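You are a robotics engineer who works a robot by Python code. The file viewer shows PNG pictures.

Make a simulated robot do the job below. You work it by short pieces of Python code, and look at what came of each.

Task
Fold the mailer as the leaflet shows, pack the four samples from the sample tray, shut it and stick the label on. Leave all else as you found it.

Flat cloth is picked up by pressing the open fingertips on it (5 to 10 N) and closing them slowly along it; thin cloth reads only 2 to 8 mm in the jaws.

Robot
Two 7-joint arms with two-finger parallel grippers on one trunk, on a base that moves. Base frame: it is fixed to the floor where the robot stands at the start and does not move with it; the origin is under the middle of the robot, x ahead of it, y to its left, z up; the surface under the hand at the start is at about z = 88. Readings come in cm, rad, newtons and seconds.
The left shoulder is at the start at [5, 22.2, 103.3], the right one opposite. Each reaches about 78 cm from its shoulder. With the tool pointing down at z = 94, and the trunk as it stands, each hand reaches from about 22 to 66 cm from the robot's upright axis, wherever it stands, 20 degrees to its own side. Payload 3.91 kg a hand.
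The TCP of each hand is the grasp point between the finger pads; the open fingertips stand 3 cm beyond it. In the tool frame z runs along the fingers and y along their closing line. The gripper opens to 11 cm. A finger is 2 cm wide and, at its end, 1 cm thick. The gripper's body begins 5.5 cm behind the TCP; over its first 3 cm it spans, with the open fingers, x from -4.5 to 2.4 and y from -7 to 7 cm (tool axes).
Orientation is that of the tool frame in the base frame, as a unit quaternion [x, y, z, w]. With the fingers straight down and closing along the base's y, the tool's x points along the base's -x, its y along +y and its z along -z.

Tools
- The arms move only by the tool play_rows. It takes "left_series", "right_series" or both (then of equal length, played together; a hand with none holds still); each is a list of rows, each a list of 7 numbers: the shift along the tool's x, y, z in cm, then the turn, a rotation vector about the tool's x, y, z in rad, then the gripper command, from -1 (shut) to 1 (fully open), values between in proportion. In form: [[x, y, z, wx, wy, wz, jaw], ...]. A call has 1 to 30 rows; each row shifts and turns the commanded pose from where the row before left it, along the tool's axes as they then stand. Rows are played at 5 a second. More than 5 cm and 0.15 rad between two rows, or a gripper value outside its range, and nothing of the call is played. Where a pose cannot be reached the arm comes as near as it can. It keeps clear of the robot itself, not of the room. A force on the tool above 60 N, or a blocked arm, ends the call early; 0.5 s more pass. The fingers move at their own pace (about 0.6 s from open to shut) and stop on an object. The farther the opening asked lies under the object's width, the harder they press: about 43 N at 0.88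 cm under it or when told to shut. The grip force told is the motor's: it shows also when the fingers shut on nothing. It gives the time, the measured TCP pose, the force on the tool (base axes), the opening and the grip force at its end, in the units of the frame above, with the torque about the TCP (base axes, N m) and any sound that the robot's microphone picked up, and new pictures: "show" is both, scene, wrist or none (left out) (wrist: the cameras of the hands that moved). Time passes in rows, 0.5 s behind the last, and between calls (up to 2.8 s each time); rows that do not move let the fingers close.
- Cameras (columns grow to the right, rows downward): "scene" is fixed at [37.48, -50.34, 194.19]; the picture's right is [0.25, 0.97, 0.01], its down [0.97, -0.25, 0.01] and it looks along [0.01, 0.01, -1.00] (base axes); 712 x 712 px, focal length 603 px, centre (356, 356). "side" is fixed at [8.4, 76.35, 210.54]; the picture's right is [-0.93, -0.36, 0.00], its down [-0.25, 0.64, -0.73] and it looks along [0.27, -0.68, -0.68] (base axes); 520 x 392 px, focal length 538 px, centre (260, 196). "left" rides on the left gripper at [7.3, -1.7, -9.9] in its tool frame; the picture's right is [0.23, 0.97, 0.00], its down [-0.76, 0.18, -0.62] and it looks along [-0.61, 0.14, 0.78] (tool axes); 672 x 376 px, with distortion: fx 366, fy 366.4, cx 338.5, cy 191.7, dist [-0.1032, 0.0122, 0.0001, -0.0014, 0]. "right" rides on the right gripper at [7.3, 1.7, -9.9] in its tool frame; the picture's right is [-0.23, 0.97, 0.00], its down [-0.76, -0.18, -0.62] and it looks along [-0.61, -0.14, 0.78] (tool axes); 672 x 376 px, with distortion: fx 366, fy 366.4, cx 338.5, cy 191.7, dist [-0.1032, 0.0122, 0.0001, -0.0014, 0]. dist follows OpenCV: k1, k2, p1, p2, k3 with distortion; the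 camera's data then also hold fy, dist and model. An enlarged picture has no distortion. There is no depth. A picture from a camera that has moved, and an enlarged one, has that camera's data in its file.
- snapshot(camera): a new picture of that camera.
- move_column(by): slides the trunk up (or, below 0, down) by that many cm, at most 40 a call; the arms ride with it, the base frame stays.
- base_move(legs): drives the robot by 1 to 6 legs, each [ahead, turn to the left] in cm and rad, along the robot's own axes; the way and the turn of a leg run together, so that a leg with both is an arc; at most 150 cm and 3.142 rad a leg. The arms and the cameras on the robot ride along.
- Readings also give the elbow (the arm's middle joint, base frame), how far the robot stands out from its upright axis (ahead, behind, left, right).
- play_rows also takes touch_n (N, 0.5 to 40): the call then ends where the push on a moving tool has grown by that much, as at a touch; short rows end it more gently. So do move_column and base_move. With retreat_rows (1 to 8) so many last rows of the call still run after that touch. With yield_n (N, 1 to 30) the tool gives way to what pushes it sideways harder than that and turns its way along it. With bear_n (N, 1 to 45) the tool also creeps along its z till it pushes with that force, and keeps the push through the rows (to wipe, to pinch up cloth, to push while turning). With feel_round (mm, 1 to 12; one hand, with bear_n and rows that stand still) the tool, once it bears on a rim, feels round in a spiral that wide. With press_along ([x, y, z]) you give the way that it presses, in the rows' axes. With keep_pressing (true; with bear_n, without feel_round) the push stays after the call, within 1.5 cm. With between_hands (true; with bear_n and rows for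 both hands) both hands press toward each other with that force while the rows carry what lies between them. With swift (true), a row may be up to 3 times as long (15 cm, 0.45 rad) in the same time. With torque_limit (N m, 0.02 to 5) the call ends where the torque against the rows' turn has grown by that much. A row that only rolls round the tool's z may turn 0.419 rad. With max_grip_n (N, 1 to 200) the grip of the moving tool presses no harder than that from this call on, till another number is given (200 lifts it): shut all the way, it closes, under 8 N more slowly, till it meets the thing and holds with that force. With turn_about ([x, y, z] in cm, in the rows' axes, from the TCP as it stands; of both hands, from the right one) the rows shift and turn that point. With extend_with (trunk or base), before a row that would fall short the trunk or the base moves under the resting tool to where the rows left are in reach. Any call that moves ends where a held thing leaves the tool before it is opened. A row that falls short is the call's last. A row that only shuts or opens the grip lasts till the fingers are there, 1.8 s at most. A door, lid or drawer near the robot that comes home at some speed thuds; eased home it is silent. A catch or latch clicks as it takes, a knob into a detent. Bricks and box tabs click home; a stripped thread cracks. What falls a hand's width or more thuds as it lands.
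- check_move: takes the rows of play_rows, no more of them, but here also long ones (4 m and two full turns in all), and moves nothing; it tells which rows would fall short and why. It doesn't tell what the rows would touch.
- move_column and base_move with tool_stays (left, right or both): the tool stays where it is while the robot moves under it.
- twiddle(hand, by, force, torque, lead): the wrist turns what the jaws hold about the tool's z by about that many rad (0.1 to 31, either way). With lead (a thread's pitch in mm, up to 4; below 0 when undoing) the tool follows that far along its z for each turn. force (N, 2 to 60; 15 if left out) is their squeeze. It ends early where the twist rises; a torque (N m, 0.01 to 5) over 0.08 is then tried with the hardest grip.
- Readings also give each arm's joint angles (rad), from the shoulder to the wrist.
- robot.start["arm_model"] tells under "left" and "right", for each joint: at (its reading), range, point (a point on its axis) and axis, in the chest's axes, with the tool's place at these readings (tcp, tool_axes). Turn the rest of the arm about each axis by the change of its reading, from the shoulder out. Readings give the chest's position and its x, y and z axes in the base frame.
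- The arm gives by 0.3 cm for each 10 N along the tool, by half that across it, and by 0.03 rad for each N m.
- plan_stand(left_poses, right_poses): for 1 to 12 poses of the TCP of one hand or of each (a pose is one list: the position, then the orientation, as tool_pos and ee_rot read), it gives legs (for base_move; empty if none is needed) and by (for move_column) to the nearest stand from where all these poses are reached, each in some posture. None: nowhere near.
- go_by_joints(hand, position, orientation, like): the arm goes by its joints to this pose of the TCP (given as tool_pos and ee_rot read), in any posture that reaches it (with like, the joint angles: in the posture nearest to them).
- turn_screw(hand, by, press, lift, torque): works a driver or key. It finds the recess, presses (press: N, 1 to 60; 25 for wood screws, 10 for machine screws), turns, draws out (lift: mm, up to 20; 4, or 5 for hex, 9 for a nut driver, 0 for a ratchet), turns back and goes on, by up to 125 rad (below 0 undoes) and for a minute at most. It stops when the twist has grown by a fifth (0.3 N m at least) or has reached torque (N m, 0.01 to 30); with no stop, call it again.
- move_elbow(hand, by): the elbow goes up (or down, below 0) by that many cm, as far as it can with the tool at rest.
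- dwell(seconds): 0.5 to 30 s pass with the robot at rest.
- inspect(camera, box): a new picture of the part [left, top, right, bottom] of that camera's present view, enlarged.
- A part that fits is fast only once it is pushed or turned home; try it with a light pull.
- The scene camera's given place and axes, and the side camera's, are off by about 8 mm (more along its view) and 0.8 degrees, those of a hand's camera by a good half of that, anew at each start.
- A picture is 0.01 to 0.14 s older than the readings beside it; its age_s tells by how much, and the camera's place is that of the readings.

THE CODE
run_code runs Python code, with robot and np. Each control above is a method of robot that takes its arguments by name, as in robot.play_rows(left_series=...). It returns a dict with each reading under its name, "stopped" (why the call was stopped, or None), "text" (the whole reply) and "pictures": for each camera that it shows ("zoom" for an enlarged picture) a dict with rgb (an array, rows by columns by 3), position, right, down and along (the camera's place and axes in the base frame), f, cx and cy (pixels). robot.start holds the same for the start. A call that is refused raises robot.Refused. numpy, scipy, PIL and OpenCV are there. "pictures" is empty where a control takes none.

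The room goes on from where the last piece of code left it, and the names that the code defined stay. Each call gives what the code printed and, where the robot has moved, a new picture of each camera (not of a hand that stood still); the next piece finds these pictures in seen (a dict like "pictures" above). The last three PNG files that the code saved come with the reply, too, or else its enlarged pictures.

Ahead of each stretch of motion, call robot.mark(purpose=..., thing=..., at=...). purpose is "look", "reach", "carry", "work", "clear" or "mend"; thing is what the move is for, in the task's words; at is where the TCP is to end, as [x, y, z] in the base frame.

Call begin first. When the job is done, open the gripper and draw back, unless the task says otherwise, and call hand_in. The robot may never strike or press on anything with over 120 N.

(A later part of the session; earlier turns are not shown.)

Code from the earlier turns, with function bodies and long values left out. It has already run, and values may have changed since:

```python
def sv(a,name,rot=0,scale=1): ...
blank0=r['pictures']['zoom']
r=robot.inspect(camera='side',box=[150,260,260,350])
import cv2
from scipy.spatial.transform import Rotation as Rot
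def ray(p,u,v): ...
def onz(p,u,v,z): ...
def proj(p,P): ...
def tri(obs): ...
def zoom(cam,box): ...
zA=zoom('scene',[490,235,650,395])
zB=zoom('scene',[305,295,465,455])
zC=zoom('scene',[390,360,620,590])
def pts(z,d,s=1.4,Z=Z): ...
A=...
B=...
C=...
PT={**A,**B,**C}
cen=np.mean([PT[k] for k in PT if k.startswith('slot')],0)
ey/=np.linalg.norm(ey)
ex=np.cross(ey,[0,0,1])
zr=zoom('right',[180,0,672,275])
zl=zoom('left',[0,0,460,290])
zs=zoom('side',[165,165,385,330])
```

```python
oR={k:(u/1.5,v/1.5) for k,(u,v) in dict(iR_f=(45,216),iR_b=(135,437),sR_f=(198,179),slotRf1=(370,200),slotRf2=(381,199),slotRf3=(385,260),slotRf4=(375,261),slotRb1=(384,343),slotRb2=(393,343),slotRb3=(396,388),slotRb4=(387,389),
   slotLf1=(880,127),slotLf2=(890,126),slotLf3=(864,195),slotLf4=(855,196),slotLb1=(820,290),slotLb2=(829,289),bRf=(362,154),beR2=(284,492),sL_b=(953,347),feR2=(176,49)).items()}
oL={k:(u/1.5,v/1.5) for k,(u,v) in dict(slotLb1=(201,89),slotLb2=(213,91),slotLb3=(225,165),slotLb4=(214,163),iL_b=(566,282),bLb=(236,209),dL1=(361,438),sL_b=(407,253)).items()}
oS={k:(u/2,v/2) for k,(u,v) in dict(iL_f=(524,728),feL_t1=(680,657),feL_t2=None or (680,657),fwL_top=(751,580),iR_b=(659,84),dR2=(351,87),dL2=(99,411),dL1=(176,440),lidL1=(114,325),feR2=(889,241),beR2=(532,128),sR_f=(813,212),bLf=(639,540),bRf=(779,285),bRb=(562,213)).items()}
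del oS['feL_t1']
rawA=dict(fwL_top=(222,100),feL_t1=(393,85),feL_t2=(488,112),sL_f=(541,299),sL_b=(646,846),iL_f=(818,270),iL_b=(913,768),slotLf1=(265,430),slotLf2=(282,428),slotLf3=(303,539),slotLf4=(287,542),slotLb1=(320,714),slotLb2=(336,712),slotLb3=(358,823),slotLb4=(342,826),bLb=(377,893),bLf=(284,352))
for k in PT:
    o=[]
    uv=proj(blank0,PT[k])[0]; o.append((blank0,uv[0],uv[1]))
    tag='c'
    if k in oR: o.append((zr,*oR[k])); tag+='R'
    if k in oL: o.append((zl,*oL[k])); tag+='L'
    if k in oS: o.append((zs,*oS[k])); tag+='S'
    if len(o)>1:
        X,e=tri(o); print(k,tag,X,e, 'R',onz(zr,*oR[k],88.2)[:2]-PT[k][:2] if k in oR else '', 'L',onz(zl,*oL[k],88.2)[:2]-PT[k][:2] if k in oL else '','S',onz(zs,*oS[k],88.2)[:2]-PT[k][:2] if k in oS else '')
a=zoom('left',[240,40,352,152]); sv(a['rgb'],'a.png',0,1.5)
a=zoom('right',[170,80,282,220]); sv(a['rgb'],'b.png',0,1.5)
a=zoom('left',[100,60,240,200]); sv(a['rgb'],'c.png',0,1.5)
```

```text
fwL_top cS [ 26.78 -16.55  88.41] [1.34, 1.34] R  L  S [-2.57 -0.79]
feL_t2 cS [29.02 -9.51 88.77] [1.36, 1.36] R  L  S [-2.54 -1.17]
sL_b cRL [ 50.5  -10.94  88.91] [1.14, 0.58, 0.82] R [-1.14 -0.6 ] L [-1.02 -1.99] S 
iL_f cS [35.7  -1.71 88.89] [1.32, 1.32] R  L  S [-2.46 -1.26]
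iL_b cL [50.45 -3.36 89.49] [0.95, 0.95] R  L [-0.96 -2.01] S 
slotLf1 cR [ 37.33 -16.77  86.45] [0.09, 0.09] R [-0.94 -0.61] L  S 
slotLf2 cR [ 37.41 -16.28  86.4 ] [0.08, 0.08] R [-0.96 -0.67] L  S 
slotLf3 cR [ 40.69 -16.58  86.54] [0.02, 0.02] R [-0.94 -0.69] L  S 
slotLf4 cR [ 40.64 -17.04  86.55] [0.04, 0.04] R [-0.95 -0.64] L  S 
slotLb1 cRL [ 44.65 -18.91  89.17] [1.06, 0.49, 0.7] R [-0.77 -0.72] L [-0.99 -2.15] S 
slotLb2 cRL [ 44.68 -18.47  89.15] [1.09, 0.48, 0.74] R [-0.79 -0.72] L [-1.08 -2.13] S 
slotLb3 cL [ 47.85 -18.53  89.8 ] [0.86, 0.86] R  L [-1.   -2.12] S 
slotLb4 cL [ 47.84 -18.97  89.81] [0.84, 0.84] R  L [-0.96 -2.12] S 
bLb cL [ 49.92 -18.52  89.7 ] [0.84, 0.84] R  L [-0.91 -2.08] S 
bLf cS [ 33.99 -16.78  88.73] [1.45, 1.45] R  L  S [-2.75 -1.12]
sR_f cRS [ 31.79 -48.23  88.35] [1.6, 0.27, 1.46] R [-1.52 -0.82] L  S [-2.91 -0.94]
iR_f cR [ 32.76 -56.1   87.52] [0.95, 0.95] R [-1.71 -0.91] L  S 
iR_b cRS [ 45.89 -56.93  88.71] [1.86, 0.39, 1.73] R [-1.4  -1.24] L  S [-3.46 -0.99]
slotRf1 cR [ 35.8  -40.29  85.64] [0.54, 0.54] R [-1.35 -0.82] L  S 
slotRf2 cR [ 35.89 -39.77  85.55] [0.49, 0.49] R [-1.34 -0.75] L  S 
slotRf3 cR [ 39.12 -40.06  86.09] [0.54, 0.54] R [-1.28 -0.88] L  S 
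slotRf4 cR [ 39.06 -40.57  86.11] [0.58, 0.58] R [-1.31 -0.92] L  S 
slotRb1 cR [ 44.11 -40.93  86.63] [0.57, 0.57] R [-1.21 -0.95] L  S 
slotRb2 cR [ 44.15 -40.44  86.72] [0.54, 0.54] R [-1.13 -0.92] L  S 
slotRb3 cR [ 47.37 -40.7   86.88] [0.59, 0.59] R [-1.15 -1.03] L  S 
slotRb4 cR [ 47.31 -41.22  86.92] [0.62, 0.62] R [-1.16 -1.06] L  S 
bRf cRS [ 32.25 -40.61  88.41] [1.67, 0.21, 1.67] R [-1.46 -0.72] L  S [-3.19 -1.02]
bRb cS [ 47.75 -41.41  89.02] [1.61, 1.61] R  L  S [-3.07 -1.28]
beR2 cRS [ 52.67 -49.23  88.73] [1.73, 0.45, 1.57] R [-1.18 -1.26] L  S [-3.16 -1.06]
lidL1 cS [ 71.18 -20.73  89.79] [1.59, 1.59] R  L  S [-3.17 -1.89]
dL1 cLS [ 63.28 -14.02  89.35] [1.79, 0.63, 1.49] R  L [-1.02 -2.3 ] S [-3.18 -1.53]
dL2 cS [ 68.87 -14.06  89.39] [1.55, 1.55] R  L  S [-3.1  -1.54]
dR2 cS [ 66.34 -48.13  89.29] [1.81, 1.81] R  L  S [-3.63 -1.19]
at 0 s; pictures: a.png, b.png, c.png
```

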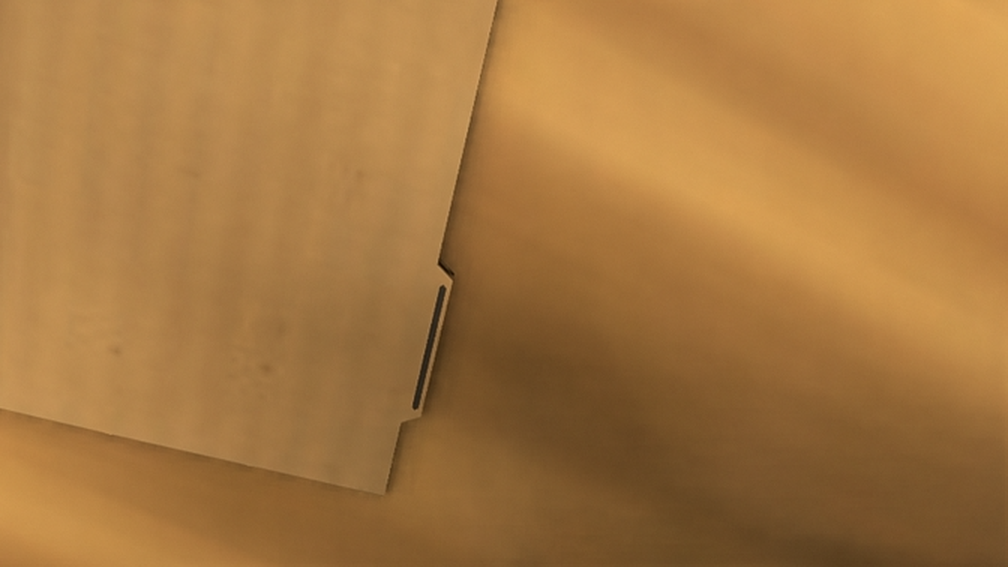

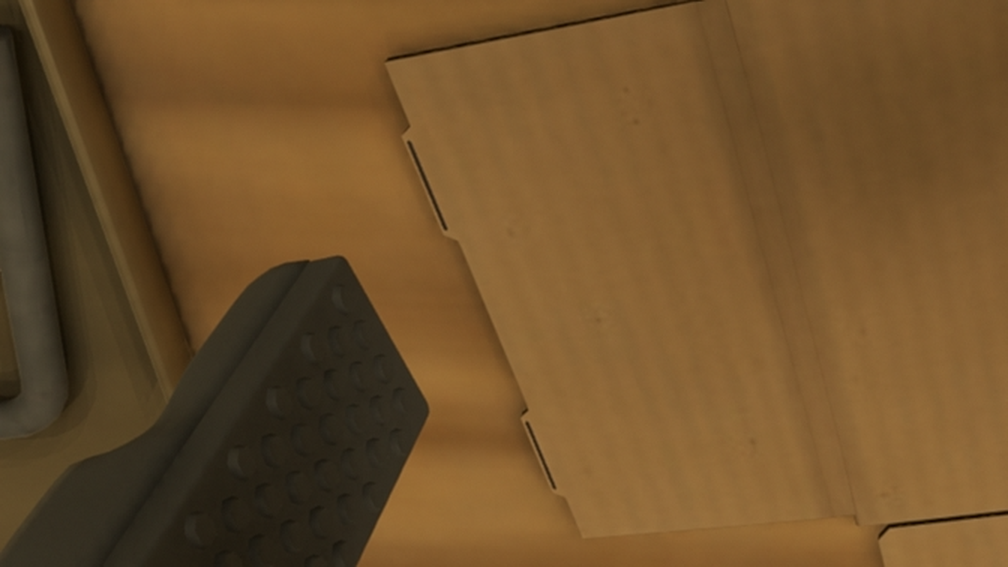

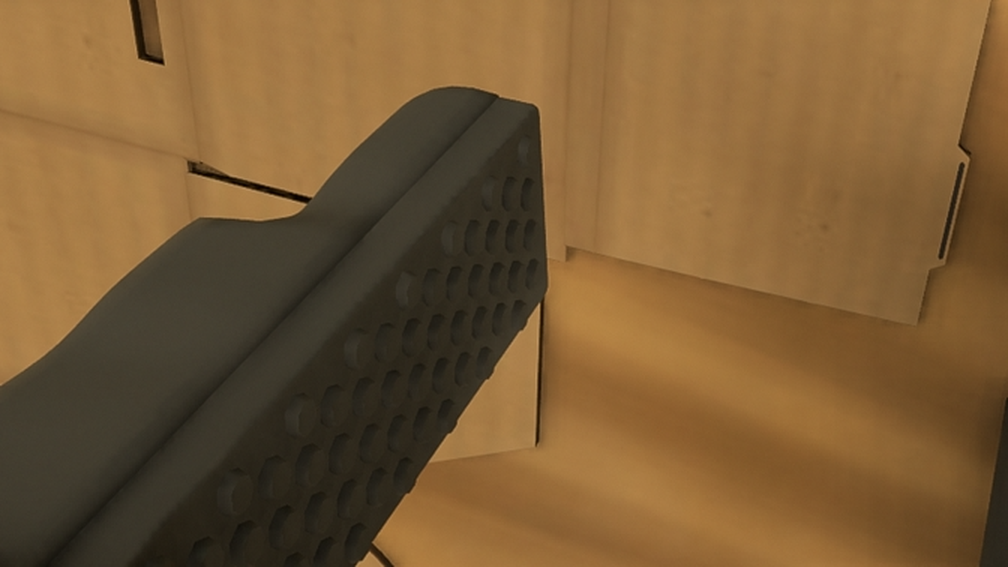

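```python
S0=robot.start
def Rm(q): return Rot.from_quat(q).as_matrix()
zb=zoom('right',[170,80,282,220]); zc=zoom('left',[100,60,240,200])
zd=zoom('right',[440,50,580,190]); ze=zoom('left',[420,120,560,260])
sv(zd['rgb'],'a.png',0,1.5); sv(ze['rgb'],'b.png',0,1.5)
for h,z,sg in (('right',zb,-1),('left',zc,-1),('right',zd,1),('left',ze,1)):
    p=np.array(S0[h+'_tool_pos']);R=Rm(S0[h+'_ee_rot'])
    print(h,sg,proj(z,[p+R@np.array([x,sg*5.5,3]) for x in (1,-1)])*1.5)
zf=zoom('scene',[335,235,455,355]); sv(zf['rgb'],'c.png',0,1.4)
p=np.array(S0['right_tool_pos']);R=Rm(S0['right_ee_rot'])
print(proj(zf,[p+R@np.array([x,y,3]) for x in (1,-1) for y in (-5.5,-6.5)])*1.4)
```

```text
right -1 [[425.51 268.96]
 [505.12 417.43]]
left -1 [[641.49 121.63]
 [642.41 300.42]]
right 1 [[347.65 175.74]
 [346.87 351.53]]
left 1 [[418.18 100.07]
 [339.69 246.73]]
[[125.12 434.04]
 [ 70.13 448.46]
 [154.03 544.1 ]
 [ 99.05 558.53]]
at 0 s; pictures: a.png, b.png, c.png
```

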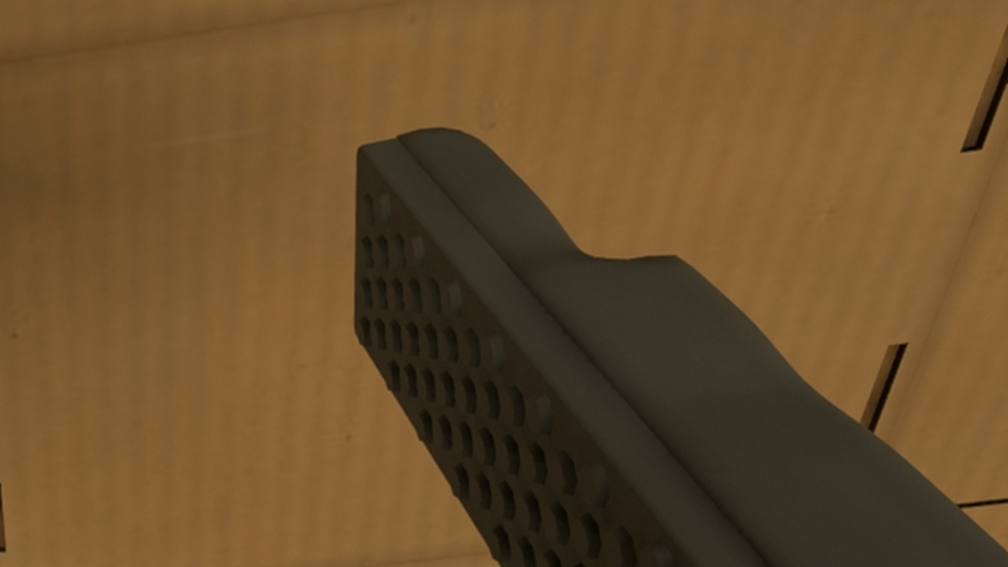

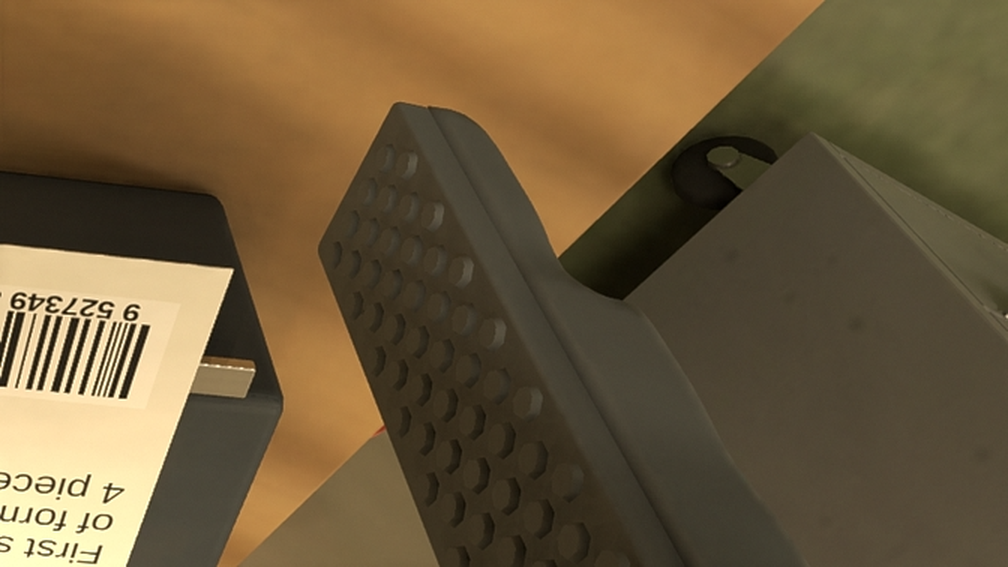

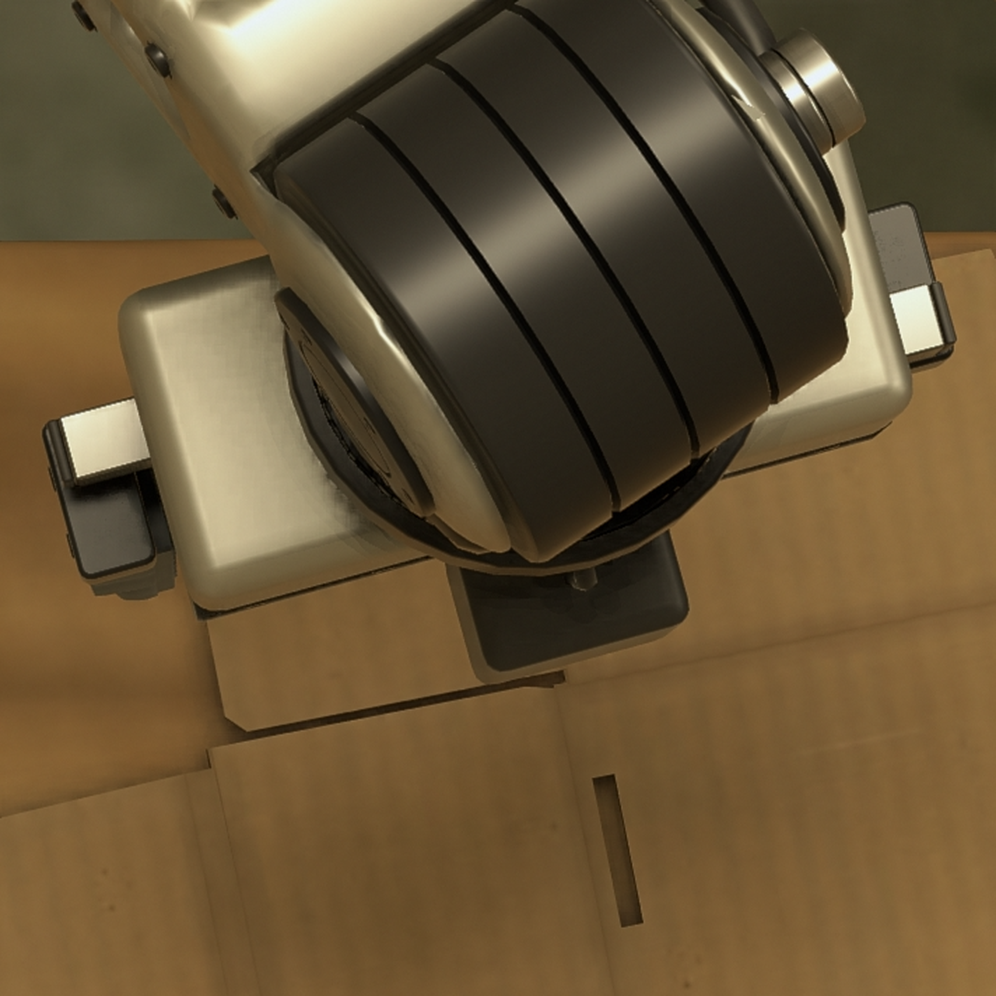

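```python
from scipy.optimize import least_squares
# observation store: (cam, pic, toolpose or None, pointname, u, v)
OBS=[]
def pose_of(r,h): return (np.array(r[h+'_tool_pos'],float),Rm(r[h+'_ee_rot']))
def strip(p): return {k:v for k,v in p.items() if k!='rgb'}
for k in PT:
    if k.startswith('edge'): continue
    uv=proj(blank0,PT[k])[0]
    if k in oR or k in oL or k in oS: OBS.append(('scene',strip(blank0),k,uv[0],uv[1]))
for k,(u,v) in oR.items():
    if k in PT: OBS.append(('right',strip(zr),k,u,v))
for k,(u,v) in oL.items():
    if k in PT: OBS.append(('left',strip(zl),k,u,v))
for k,(u,v) in oS.items():
    if k in PT: OBS.append(('side',strip(zs),k,u,v))
FOBS=[('right',strip(zb),pose_of(S0,'right'),(1,-1),345/1.5,256/1.5),('right',strip(zb),pose_of(S0,'right'),(-1,-1),429/1.5,411/1.5),
('right',strip(zd),pose_of(S0,'right'),(1,1),358/1.5,147/1.5),('right',strip(zd),pose_of(S0,'right'),(-1,1),354/1.5,333/1.5),
('left',strip(zc),pose_of(S0,'left'),(1,-1),538/1.5,103/1.5),('left',strip(zc),pose_of(S0,'left'),(-1,-1),548/1.5,292/1.5),
('left',strip(ze),pose_of(S0,'left'),(1,1),397/1.5,101/1.5),('left',strip(ze),pose_of(S0,'left'),(-1,1),317/1.5,252/1.5)]
CAMS=['scene','side','left','right']
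CAL={c:np.zeros(6) for c in CAMS}
def corr(p,c,cal=None):
    d=(cal or CAL)[c]
    M=np.c_[p['right'],p['down'],p['along']]
    q=dict(p); q['position']=np.array(p['position'])+M@d[:3]
    M2=M@Rot.from_rotvec(d[3:]).as_matrix()
    q['right'],q['down'],q['along']=M2.T
    return q
names=sorted({o[2] for o in OBS})
def res(x,show=False):
    cal={c:x[6*i:6*i+6] for i,c in enumerate(CAMS)}
    zt=x[24]; fg=x[25:28]; P=x[28:].reshape(-1,2)
    r=[]
    for c,p,k,u,v in OBS:
        X=np.r_[P[names.index(k)],zt]
        e=(proj(corr(p,c,cal),X)[0]-[u,v])/p['f']*np.linalg.norm(X-p['position'])/0.05
        r+=list(e)
        if show and np.abs(e).max()>1.5: print(c,k,e*0.05)
    for c,p,(tp,R),(sx,sy),u,v in FOBS:
        X=tp+R@np.array([sx*fg[0],sy*fg[1],fg[2]])
        e=(proj(corr(p,c,cal),X)[0]-[u,v])/p['f']*15/0.03
        r+=list(e)
        if show: print(c,sx,sy,e*0.03)
    for c in CAMS:
        s=1 if c in('scene','side') else 0.55
        r+=list(cal[c][:3]/(np.array([.5,.5,.9])*s))+list(cal[c][3:]/(0.009*s))
    r+=[(zt-88.15)/0.4,(fg[0]-1)/0.1,(fg[1]-5.5)/0.3,(fg[2]-3)/0.3]
    return np.array(r)
x0=np.r_[np.zeros(24),88.15,1,5.5,3,np.array([PT[k][:2] for k in names]).ravel()]
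s=least_squares(res,x0,loss='soft_l1');x=s.x
res(x,True)
for i,c in enumerate(CAMS): print(c,x[6*i:6*i+3],np.degrees(x[6*i+3:6*i+6]))
print(x[24:28])
P=x[28:].reshape(-1,2)
for k in ('slotLf1','slotRf1','slotLb3','slotRb3'): print(k,P[names.index(k)],PT[k])
J=s.jac; cov=np.linalg.inv(J.T@J); print(np.sqrt(np.diag(cov))[24:32])
```

```text
scene fwL_top [0.12 0.01]
scene sL_b [ 0.08 -0.22]
scene bLb [0.09 0.03]
scene bRf [ 0.   -0.09]
scene dL1 [-0.01 -0.11]
right sL_b [-0.09  0.36]
left sL_b [ 0.03 -0.08]
side fwL_top [ 0.05 -0.11]
side lidL1 [-0.01  0.22]
side beR2 [0.16 0.  ]
side sR_f [0.17 0.04]
side bRf [-0.11  0.01]
side bRb [0.02 0.1 ]
right 1 -1 [-0.01 -0.01]
right -1 -1 [0.03 0.  ]
right 1 1 [-0.01 -0.  ]
right -1 1 [0.01 0.01]
left 1 -1 [-0.    0.03]
left -1 -1 [-0.01 -0.  ]
left 1 1 [-0.   -0.01]
left -1 1 [ 0.01 -0.02]
scene [-0.27 -0.19  1.05] [ 0.58 -0.27  0.55]
side [-0.08 -0.29  0.85] [ 0.03 -0.53  0.12]
left [ 0.51 -0.02  0.35] [-0.1   0.22  0.08]
right [0.37 0.18 0.57] [ 0.33  0.1  -0.31]
[88.57  1.    5.74  2.96]
slotLf1 [ 36.34 -18.27] [ 37.4  -17.38  88.2 ]
slotRf1 [ 34.68 -40.53] [ 35.96 -40.    88.2 ]
slotLb3 [ 47.57 -18.64] [ 48.82 -17.64  88.2 ]
slotRb3 [ 45.91 -40.9 ] [ 47.34 -40.24  88.2 ]
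[0.36 0.03 0.16 0.24 0.26 0.09 0.22 0.08]
at 0 s; pictures: none, as the robot has not moved
```

```python
for i,c in enumerate(CAMS): CAL[c]=x[6*i:6*i+6].copy()
AM=S0['arm_model']
def fk(h,q,full=False):
    m=AM[h]; R=np.eye(3); t=np.zeros(3); ptsj=[];ax=[]
    for i in range(7):
        a=np.array(m['axis'][i]);a=a/np.linalg.norm(a);p=np.array(m['point'][i])
        ptsj.append(R@p+t);ax.append(R@a)
        Ri=Rot.from_rotvec(a*(q[i]-m['at'][i])).as_matrix()
        t=R@(p-Ri@p)+t; R=R@Ri
    P=R@np.array(m['tcp'])+t; Rt=R@np.array(m['tool_axes']).T
    return (P,Rt,np.array(ptsj),np.array(ax)) if full else (P,Rt)
def Rz(a): return Rot.from_rotvec([0,0,a]).as_matrix()
def ik(h,P,R,q0,chest,head,iters=60):
    Pc=Rz(-head)@(np.array(P)-chest); Rc=Rz(-head)@R
    lo,hi=np.array(AM[h]['range']).T; q=np.array(q0,float)
    for it in range(iters):
        p,r,pj,ax=fk(h,q,True)
        e=np.r_[(Pc-p)/30,Rot.from_matrix(Rc@r.T).as_rotvec()]
        if np.linalg.norm(e)<1e-4: break
        J=np.r_[np.cross(ax,p-pj).T/30,ax.T]
        free=np.ones(7,bool)
        for k in range(3):
            Jf=J*free
            dq=Jf.T@np.linalg.solve(Jf@Jf.T+1e-3*np.eye(6),e)
            bad=((q<=lo+0.021)&(dq<0))|((q>=hi-0.021)&(dq>0))
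            if not bad.any(): break
            free&=~bad
        dq*=min(1,0.3/np.abs(dq).max()) if np.abs(dq).max()>0 else 1
        q=np.clip(q+dq,lo+0.02,hi-0.02)
    return q,np.linalg.norm(e),Rz(head)@pj[3]+chest
def tool(z,x):
    z=np.array(z,float);z/=np.linalg.norm(z);x=np.array(x,float);x=x-z*(x@z);x/=np.linalg.norm(x)
    return np.c_[x,np.cross(z,x),z]
# blank frame
def fitframe():
    L=np.mean([P[names.index(k)] for k in ('slotLf1','slotLf2','slotLf3','slotLf4','slotLb1','slotLb2','slotLb3','slotLb4')],0)
    R_=np.mean([P[names.index(k)] for k in ('slotRf1','slotRf2','slotRf3','slotRf4','slotRb1','slotRb2','slotRb3','slotRb4')],0)
    d=L-R_; return (L+R_)/2,np.arctan2(-d[0],d[1]),np.linalg.norm(d)
c2,yaw,dd=fitframe(); print(c2,np.degrees(yaw),dd)
BO=np.r_[c2,88.4]; BR=Rz(yaw)
def W(u,v,w): return BO+BR@np.array([u,v,w],float)
def WT(z,x): return BR@tool(z,x)
sd=lambda a:np.sin(np.radians(a)); cd=lambda a:np.cos(np.radians(a))
def tipP(tip,R,off=(0,0,3)): return np.array(tip)-R@np.array(off,float)
tests={'left':[('fw0',W(-14,9.5,-1),WT([sd(25),0,-cd(25)],[0,1,0])),('fw1',W(-3,9.5,4),WT([0,0,-1],[0,1,0])),('be',W(12,14,0),WT([0,0,-1],[-1,0,0])),('wing',W(0,22,0),WT([0,0,-1],[-1,0,0])),('wing2',W(0,8,14),WT([0,0,-1],[-1,0,0])),('hold',W(0,4,0),WT([0,-sd(15),-cd(15)],[-1,0,0])),('tuck',W(10,0,26),WT([0,0,-1],[-1,0,0]))],
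'right':[('hold',W(0,-4,0),WT([0,0,-1],[-1,0,0])),('be',W(12,-14,0),WT([0,0,-1],[-1,0,0])),('wing',W(0,-22,0),WT([0,0,-1],[-1,0,0])),('tray',np.array([28,-100,89]),WT([0,0,-1],[-1,0,0]))]}
for rx in (-6,-2,2):
  for cz in (103.35,113):
    print('robot x',rx,'chest',cz)
    for h in tests:
        q=np.array(S0[h+'_joint angles'])
        for n,t,R in tests[h]:
            q1,e,el=ik(h,tipP(t,R),R,q,np.array([rx,-26.5,cz]),yaw,200)
            print('  ',h,n,round(e,3),q1,el)
```

```text
[ 41.13 -29.59] -4.2702051509805266 22.308174491720916
robot x -6 chest 103.35
   left fw0 0.0 [ 1.65  0.63 -1.45  2.48 -1.83  1.74 -2.9 ] [ 26.92   9.21 105.59]
   left fw1 0.35 [ 1.54  0.43 -1.15  1.95 -1.51  1.99 -2.98] [ 29.18   3.94 103.26]
   left be 0.0 [ 1.66  0.26 -1.48  0.83 -1.59  1.72 -2.57] [ 30.11  -1.09 106.21]
   left wing 0.0 [ 1.62  0.8  -1.41  1.64 -1.52  1.77 -2.29] [ 24.11  13.63 104.73]
   left wing2 0.0 [ 1.89  0.33 -1.34  1.29 -1.35  1.97 -2.1 ] [ 28.3    1.17 112.83]
   left hold 0.0 [ 1.57  0.48 -1.36  1.56 -1.46  1.55 -2.04] [ 28.8    5.11 103.64]
   left tuck 0.232 [ 2.26 -0.2  -2.07  0.35 -0.7   1.88 -2.58] [ 22.93 -17.56 118.44]
   right hold 0.28 [-1.13  2.55  1.27  1.8  -1.24  1.3  -2.01] [ 19.66 -65.87 113.73]
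   right be 0.286 [-1.13  2.55  1.13  1.43 -1.2   1.3  -2.41] [ 19.71 -65.95 113.47]
   right wing 0.0 [-0.85  2.55  0.74  1.64 -0.98  1.23 -2.45] [ 16.11 -66.06 119.06]
   right tray 0.799 [ 0.07  1.78 -0.16  1.01 -1.39  1.51 -2.98] [ -3.1  -78.81 105.01]
robot x -6 chest 113
   left fw0 0.0 [ 1.51  0.62 -1.78  2.46 -2.21  1.59 -2.83] [ 27.05   8.99 110.96]
   left fw1 0.494 [ 1.97  0.65 -1.99  1.98 -1.55  1.3  -2.98] [ 25.88  10.83 116.29]
   left be 0.0 [ 1.5   0.28 -1.52  0.86 -1.64  1.55 -2.56] [ 30.11  -0.54 111.1 ]
   left wing 0.0 [ 1.46  0.82 -1.5   1.67 -1.65  1.57 -2.3 ] [ 23.72  14.04 110.68]
   left wing2 0.0 [ 1.72  0.41 -1.41  1.48 -1.45  1.8  -2.05] [ 28.98   3.37 117.57]
   left hold 0.0 [ 1.41  0.49 -1.45  1.58 -1.59  1.38 -2.07] [ 28.32   5.56 108.78]
   left tuck 0.079 [ 1.98 -0.19 -1.43  0.35 -1.49  1.94 -2.55] [ 24.56 -18.2  124.65]
   right hold 0.341 [-1.13  2.55  1.03  1.89 -1.31  1.04 -2.  ] [ 19.73 -66.03 122.94]
   right be 0.345 [-1.13  2.55  0.9   1.53 -1.18  1.04 -2.4 ] [ 19.74 -66.16 122.71]
   right wing 0.0 [-1.05  2.55  0.72  1.67 -1.14  1.04 -2.37] [ 18.91 -66.3  124.22]
   right tray 0.741 [-0.14  1.65  0.01  1.06 -1.68  1.35 -2.98] [ -1.34 -78.15 119.34]
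robot x -2 chest 103.35
   left fw0 0.071 [ 1.46  0.47 -1.26  2.49 -1.81  1.99 -2.81] [ 32.73   5.   100.93]
   left fw1 0.254 [ 1.53  0.45 -1.13  2.02 -1.46  1.99 -2.98] [ 33.     4.51 103.11]
   left be 0.0 [ 1.65  0.4  -1.46  1.15 -1.56  1.73 -2.39] [ 33.36   2.97 105.77]
   left wing 0.0 [ 1.61  0.88 -1.39  1.83 -1.49  1.77 -2.19] [ 26.55  15.49 104.53]
   left wing2 0.0 [ 1.89  0.39 -1.31  1.48 -1.29  1.97 -1.95] [ 31.9    2.9  112.75]
   left hold 0.0 [ 1.56  0.53 -1.35  1.75 -1.45  1.54 -1.91] [ 32.24   6.6  103.54]
   left tuck 0.112 [ 2.26 -0.31 -2.55  0.19 -0.31  1.99 -2.68] [ 26.48 -16.48 119.91]
   right hold 0.222 [-1.13  2.55  1.3   1.89 -1.24  1.33 -1.92] [ 23.65 -65.85 113.78]
   right be 0.194 [-1.13  2.55  1.15  1.48 -1.2   1.35 -2.35] [ 23.71 -65.94 113.51]
   right wing 0.0 [-0.69  2.54  0.6   1.83 -0.92  1.12 -2.42] [ 17.37 -66.19 121.74]
   right tray 0.718 [ 0.23  1.59  0.05  1.06 -1.72  1.73 -2.98] [  0.47 -78.31 108.97]
robot x -2 chest 113
   left fw0 0.062 [ 1.03  0.52 -1.41  2.49 -2.38  1.99 -2.98] [28.68  6.51 99.38]
   left fw1 0.416 [ 1.55  0.7  -1.49  2.06 -1.66  1.65 -2.98] [ 29.42  11.01 118.32]
   left be 0.0 [ 1.49  0.42 -1.52  1.18 -1.64  1.56 -2.38] [ 33.26   3.41 110.91]
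   left wing 0.0 [ 1.45  0.9  -1.5   1.86 -1.65  1.57 -2.19] [ 26.07  15.89 110.65]
   left wing2 0.0 [ 1.73  0.47 -1.4   1.67 -1.41  1.8  -1.91] [ 32.51   4.88 117.58]
   left hold 0.0 [ 1.4   0.55 -1.47  1.76 -1.62  1.37 -1.94] [ 31.7    7.08 108.76]
   left tuck 0.0 [ 1.99 -0.17 -1.42  0.45 -1.45  1.97 -2.46] [ 30.42 -13.76 124.97]
   right hold 0.286 [-1.13  2.55  1.04  1.97 -1.34  1.06 -1.9 ] [ 23.73 -66.02 122.96]
   right be 0.256 [-1.13  2.55  0.91  1.59 -1.2   1.06 -2.34] [ 23.74 -66.15 122.72]
   right wing 0.0 [-0.92  2.55  0.58  1.85 -1.12  0.93 -2.31] [ 21.15 -66.36 127.02]
   right tray 0.647 [-0.19  1.77 -0.13  1.12 -1.47  1.23 -2.98] [  1.14 -78.86 113.38]
robot x 2 chest 103.35
   left fw0 0.143 [ 1.56  0.33 -1.32  2.49 -1.68  1.99 -2.61] [ 37.94   0.83 103.6 ]
   left fw1 0.159 [ 1.52  0.47 -1.11  2.08 -1.41  1.99 -2.98] [ 36.81   5.06 102.9 ]
   left be 0.0 [ 1.64  0.5  -1.45  1.39 -1.54  1.74 -2.24] [ 36.47   5.78 105.55]
   left wing 0.0 [ 1.6   0.96 -1.37  2.   -1.45  1.77 -2.08] [ 29.04  17.02 104.38]
   left wing2 0.0 [ 1.9   0.43 -1.28  1.65 -1.22  1.96 -1.81] [ 35.53   4.08 112.79]
   left hold 0.0 [ 1.56  0.57 -1.35  1.91 -1.45  1.52 -1.79] [ 35.79   7.64 103.58]
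   left tuck 0.034 [ 2.35 -0.3  -2.55  0.31 -0.25  1.99 -2.63] [ 28.95 -16.14 121.96]
   right hold 0.174 [-1.13  2.55  1.33  1.98 -1.24  1.35 -1.82] [ 27.63 -65.84 113.84]
   right be 0.106 [-1.13  2.55  1.17  1.55 -1.21  1.39 -2.28] [ 27.7  -65.92 113.55]
   right wing 0.0 [-0.59  2.47  0.57  2.   -0.97  1.11 -2.34] [ 18.79 -67.76 122.27]
   right tray 0.563 [ 0.27  1.68 -0.14  1.28 -1.61  1.63 -2.98] [  4.35 -77.4  112.51]
robot x 2 chest 113
   left fw0 0.135 [ 1.18  0.37 -1.61  2.49 -2.28  1.99 -2.71] [ 35.5    2.34 102.11]
   left fw1 0.301 [ 1.42  0.67 -1.36  2.15 -1.65  1.74 -2.98] [ 33.85  10.96 115.84]
   left be 0.0 [ 1.49  0.52 -1.53  1.42 -1.64  1.56 -2.24] [ 36.32   6.18 110.79]
   left wing 0.0 [ 1.44  0.98 -1.5   2.03 -1.66  1.57 -2.09] [ 28.49  17.43 110.7 ]
   left wing2 0.0 [ 1.73  0.5  -1.38  1.83 -1.36  1.79 -1.78] [ 36.13   5.89 117.66]
   left hold 0.0 [ 1.4   0.59 -1.48  1.93 -1.65  1.36 -1.81] [ 35.21   8.15 108.74]
   left tuck 0.0 [ 1.97 -0.   -1.37  0.87 -1.38  1.97 -2.19] [ 35.71  -8.83 124.81]
   right hold 0.24 [-1.13  2.55  1.06  2.07 -1.37  1.07 -1.8 ] [ 27.73 -66.01 122.98]
   right be 0.173 [-1.13  2.55  0.91  1.66 -1.23  1.08 -2.27] [ 27.74 -66.14 122.73]
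   right wing 0.0 [-0.84  2.49  0.52  2.03 -1.19  0.89 -2.21] [ 23.22 -67.59 128.01]
   right tray 0.549 [-0.24  1.87 -0.24  1.25 -1.38  1.07 -2.98] [  5.24 -78.78 115.23]
at 0 s; pictures: none, as the robot has not moved
```

```python
from scipy.spatial.transform import Slerp
from scipy.interpolate import PchipInterpolator
ST=dict(S0); JAW={'left':1.0,'right':1.0}; CMD={}
def upd(r):
    for k,v in r.items():
        if k not in('pictures','text'): ST[k]=v
    return r
def cur(h): return pose_of(ST,h)
def jw(gap): return float(np.clip(gap/5.5-1,-1,1))
def B(Pw): return BR.T@(np.array(Pw)-BO)
def brief(r,hs=('left','right')):
    print('t',r.get('time_s'),'stopped:',r.get('stopped'))
    for h in hs:
        if h+'_tool_pos' in r:
            p,R=pose_of(r,h)
            print(' ',h,'tcp',p,'tip(box)',B(p+3*R[:,2]),'z',BR.T@R[:,2],'F(box)',BR.T@np.array(r[h+'_contact_force']),'gap',r[h+'_finger_gap'],'gf',r[h+'_gripper_force'],'q',np.array(r[h+'_joint angles']))
    known=('left_','right_','time_s','trunk travel','robot x','stands out','chest ')
    for l in r['text'].splitlines():
        if not l.startswith(known): print('  >',l)
def spline(h,wps,step=3.0,rot=0.12,start=None,ease=True,n=None):
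    """wps: (P,R,jaw); returns poses along a smooth path"""
    p0,R0=start or cur(h)
    Ps=np.array([p0]+[w[0] for w in wps]);Rs=Rot.from_matrix([R0]+[w[1] for w in wps]);Js=[JAW[h]]+[w[2] for w in wps]
    d=[max(np.linalg.norm(Ps[i+1]-Ps[i])/step,(Rs[i].inv()*Rs[i+1]).magnitude()/rot,1e-2) for i in range(len(wps))]
    s=np.r_[0,np.cumsum(d)]
    if n is None: n=max(1,int(np.ceil(s[-1]*(1.3 if ease else 1))))
    t=np.arange(1,n+1)/n
    if ease: t=0.5*t+0.5*(3*t*t-2*t**3)
    t=np.clip(t*s[-1],0,s[-1])
    pp=PchipInterpolator(s,Ps)(t); rr=Slerp(s,Rs)(t).as_matrix(); jj=np.interp(t,s,Js)
    return list(zip(pp,rr,jj))
def torows(h,poses,start=None):
    p,R=start or cur(h); rows=[]
    for P_,R_,j in poses:
        rows.append([float(a) for a in np.r_[R.T@(P_-p),Rot.from_matrix(R.T@R_).as_rotvec(),np.clip(j,-1,1)]]); p,R=P_,R_
    return rows
def series(left,right,starts):
    ps={h:list(v) for h,v in(('left',left),('right',right)) if v}
    n=max(len(v) for v in ps.values())
    for h in ps: ps[h]+= [ps[h][-1]]*(n-len(ps[h]))
    return ps,{h:torows(h,ps[h],(starts or {}).get(h)) for h in ps},n
def check(left=None,right=None,starts=None):
    ps,rows,n=series(left,right,starts)
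    if n>30:
        idx=np.unique(np.linspace(0,n-1,30).round().astype(int))
        rows={h:torows(h,[ps[h][i] for i in idx],(starts or {}).get(h)) for h in ps}
    print(n,'rows;',robot.check_move(**{h+'_series':v for h,v in rows.items()})['text'])
def play(left=None,right=None,starts=None,quiet=False,**kw):
    ps,rows,n=series(left,right,starts)
    k=int(np.ceil(n/30)); m=int(np.ceil(n/k))
    for i in range(0,n,m):
        r=upd(robot.play_rows(**{h+'_series':v[i:i+m] for h,v in rows.items()},**kw))
        for h in ps: JAW[h]=rows[h][min(i+m,n)-1][6]; CMD[h]=ps[h][min(i+m,n)-1][:2]
        if r['stopped']: break
    if not quiet: brief(r,list(ps))
    return r
def mark(p,t,at): robot.mark(purpose=p,thing=t,at=[float(a) for a in at])
mark('reach','mailer',[35,-30,116])
r=upd(robot.move_column(by=10))
r=upd(robot.base_move(legs=[[0,-1.75],[27.4,0],[0,1.678]]))
print(r['text'])
```

```text
time_s: 11.8
left_tool_pos: [35.57, -30.31, 116.56]
left_ee_rot: [0.039, 0.999, 0.0, -0.001]
left_contact_force: [1.0, -0.4, -0.3]
left_ft_torque: [0.01, 0.0, 0.02]
left_finger_gap: 11.01
left_gripper_force: 0.1
left_joint angles: [1.944, 0.166, -1.3, 1.393, -1.243, 1.944, -1.799]
left_elbow: [29.81, -4.26, 124.56]
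right_tool_pos: [21.22, -71.71, 119.11]
right_ee_rot: [0.039, 0.999, 0.0, 0.0]
right_contact_force: [0.2, 1.1, 1.0]
right_ft_torque: [0.0, -0.01, 0.0]
right_finger_gap: 10.99
right_gripper_force: 0.0
right_joint angles: [0.216, 1.965, 0.325, 1.763, -1.038, 1.993, -2.81]
right_elbow: [-4.29, -76.83, 125.28]
trunk travel left (down, up): [-37.4, 10.8]
robot x, y, heading: [-4.95, -26.61, -0.075]
stands out: [44.8, 29.3, 31.8, 56.1]
chest position: [-4.78, -26.88, 113.14]
chest axes: [[0.997, -0.0775, -0.0001], [0.0775, 0.997, -0.0002], [0.0001, 0.0002, 1.0]]
at 12 s; pictures: scene, right, left, side
```

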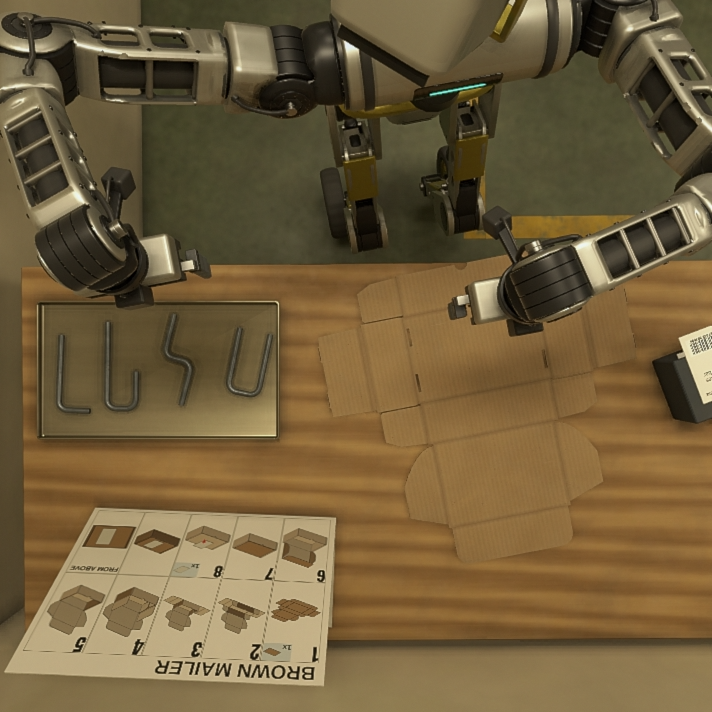

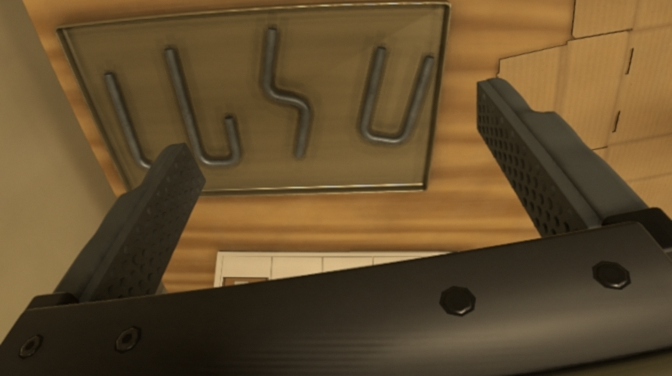

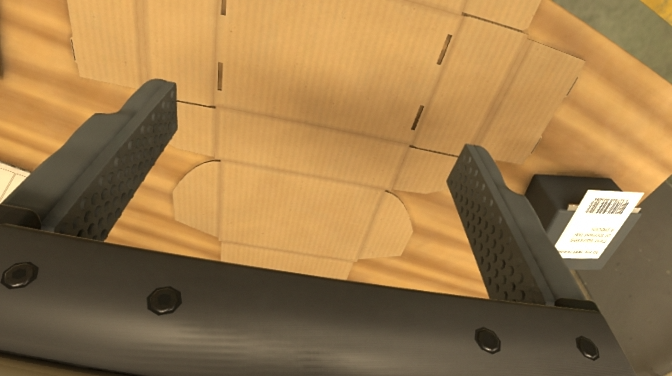

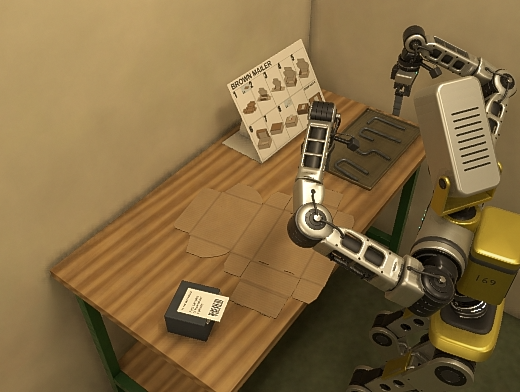

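```python
l1=zoom('left',[330,0,660,290]); sv(l1['rgb'],'a.png',0,1.5)
l2=zoom('left',[40,0,440,280]); sv(l2['rgb'],'b.png',0,1.5)
r1=zoom('right',[400,0,672,200]); sv(r1['rgb'],'c.png',0,1.5)
r2=zoom('right',[50,0,460,210]); s2=zoom('scene',[25,240,295,510]); l3=zoom('left',[500,160,672,280]); s3=zoom('side',[150,260,260,350]); s4=zoom('scene',[612,320,712,430])
```

```text
at 12 s; pictures: a.png, b.png, c.png
```

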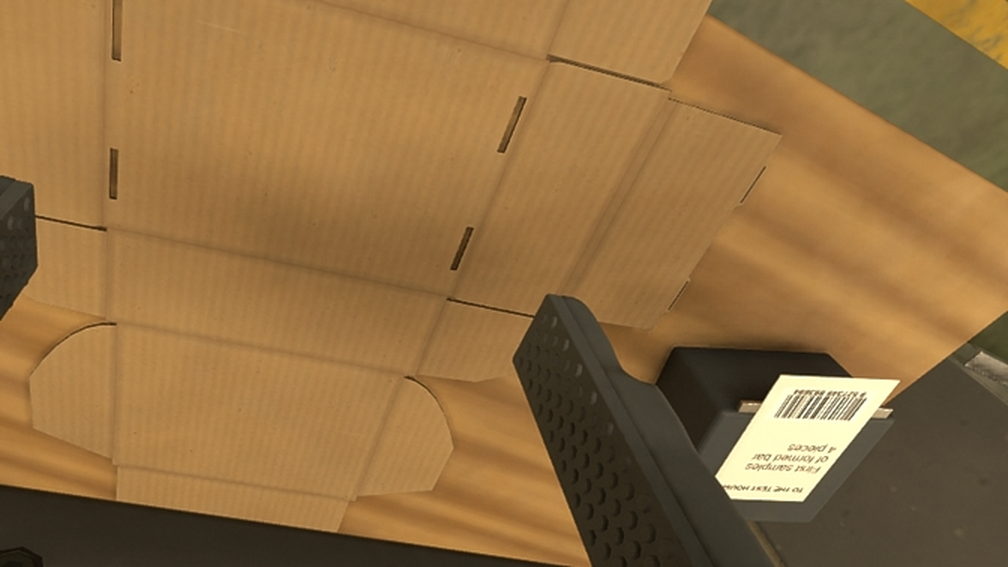

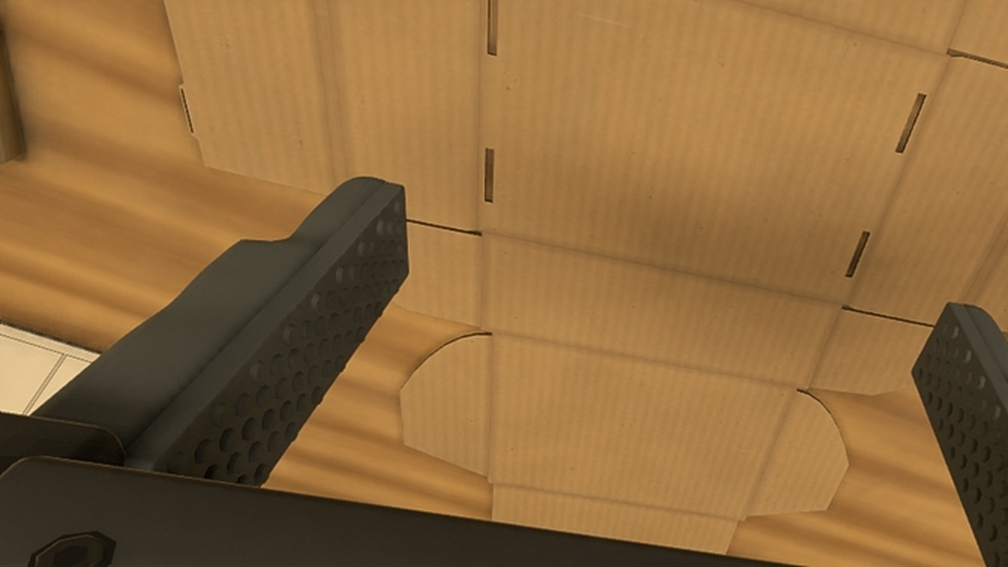

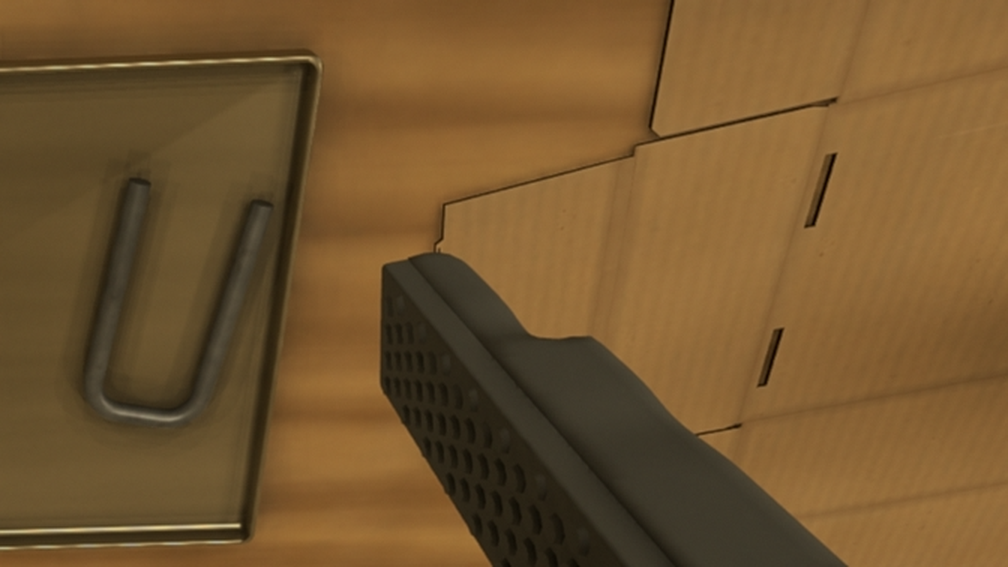

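```python
sv(r2['rgb'],'a.png',0,1.5); sv(s2['rgb'],'b.png',0,1.4); sv(l3['rgb'],'c.png',0,1.5)
```

```text
at 12 s; pictures: a.png, b.png, c.png
```

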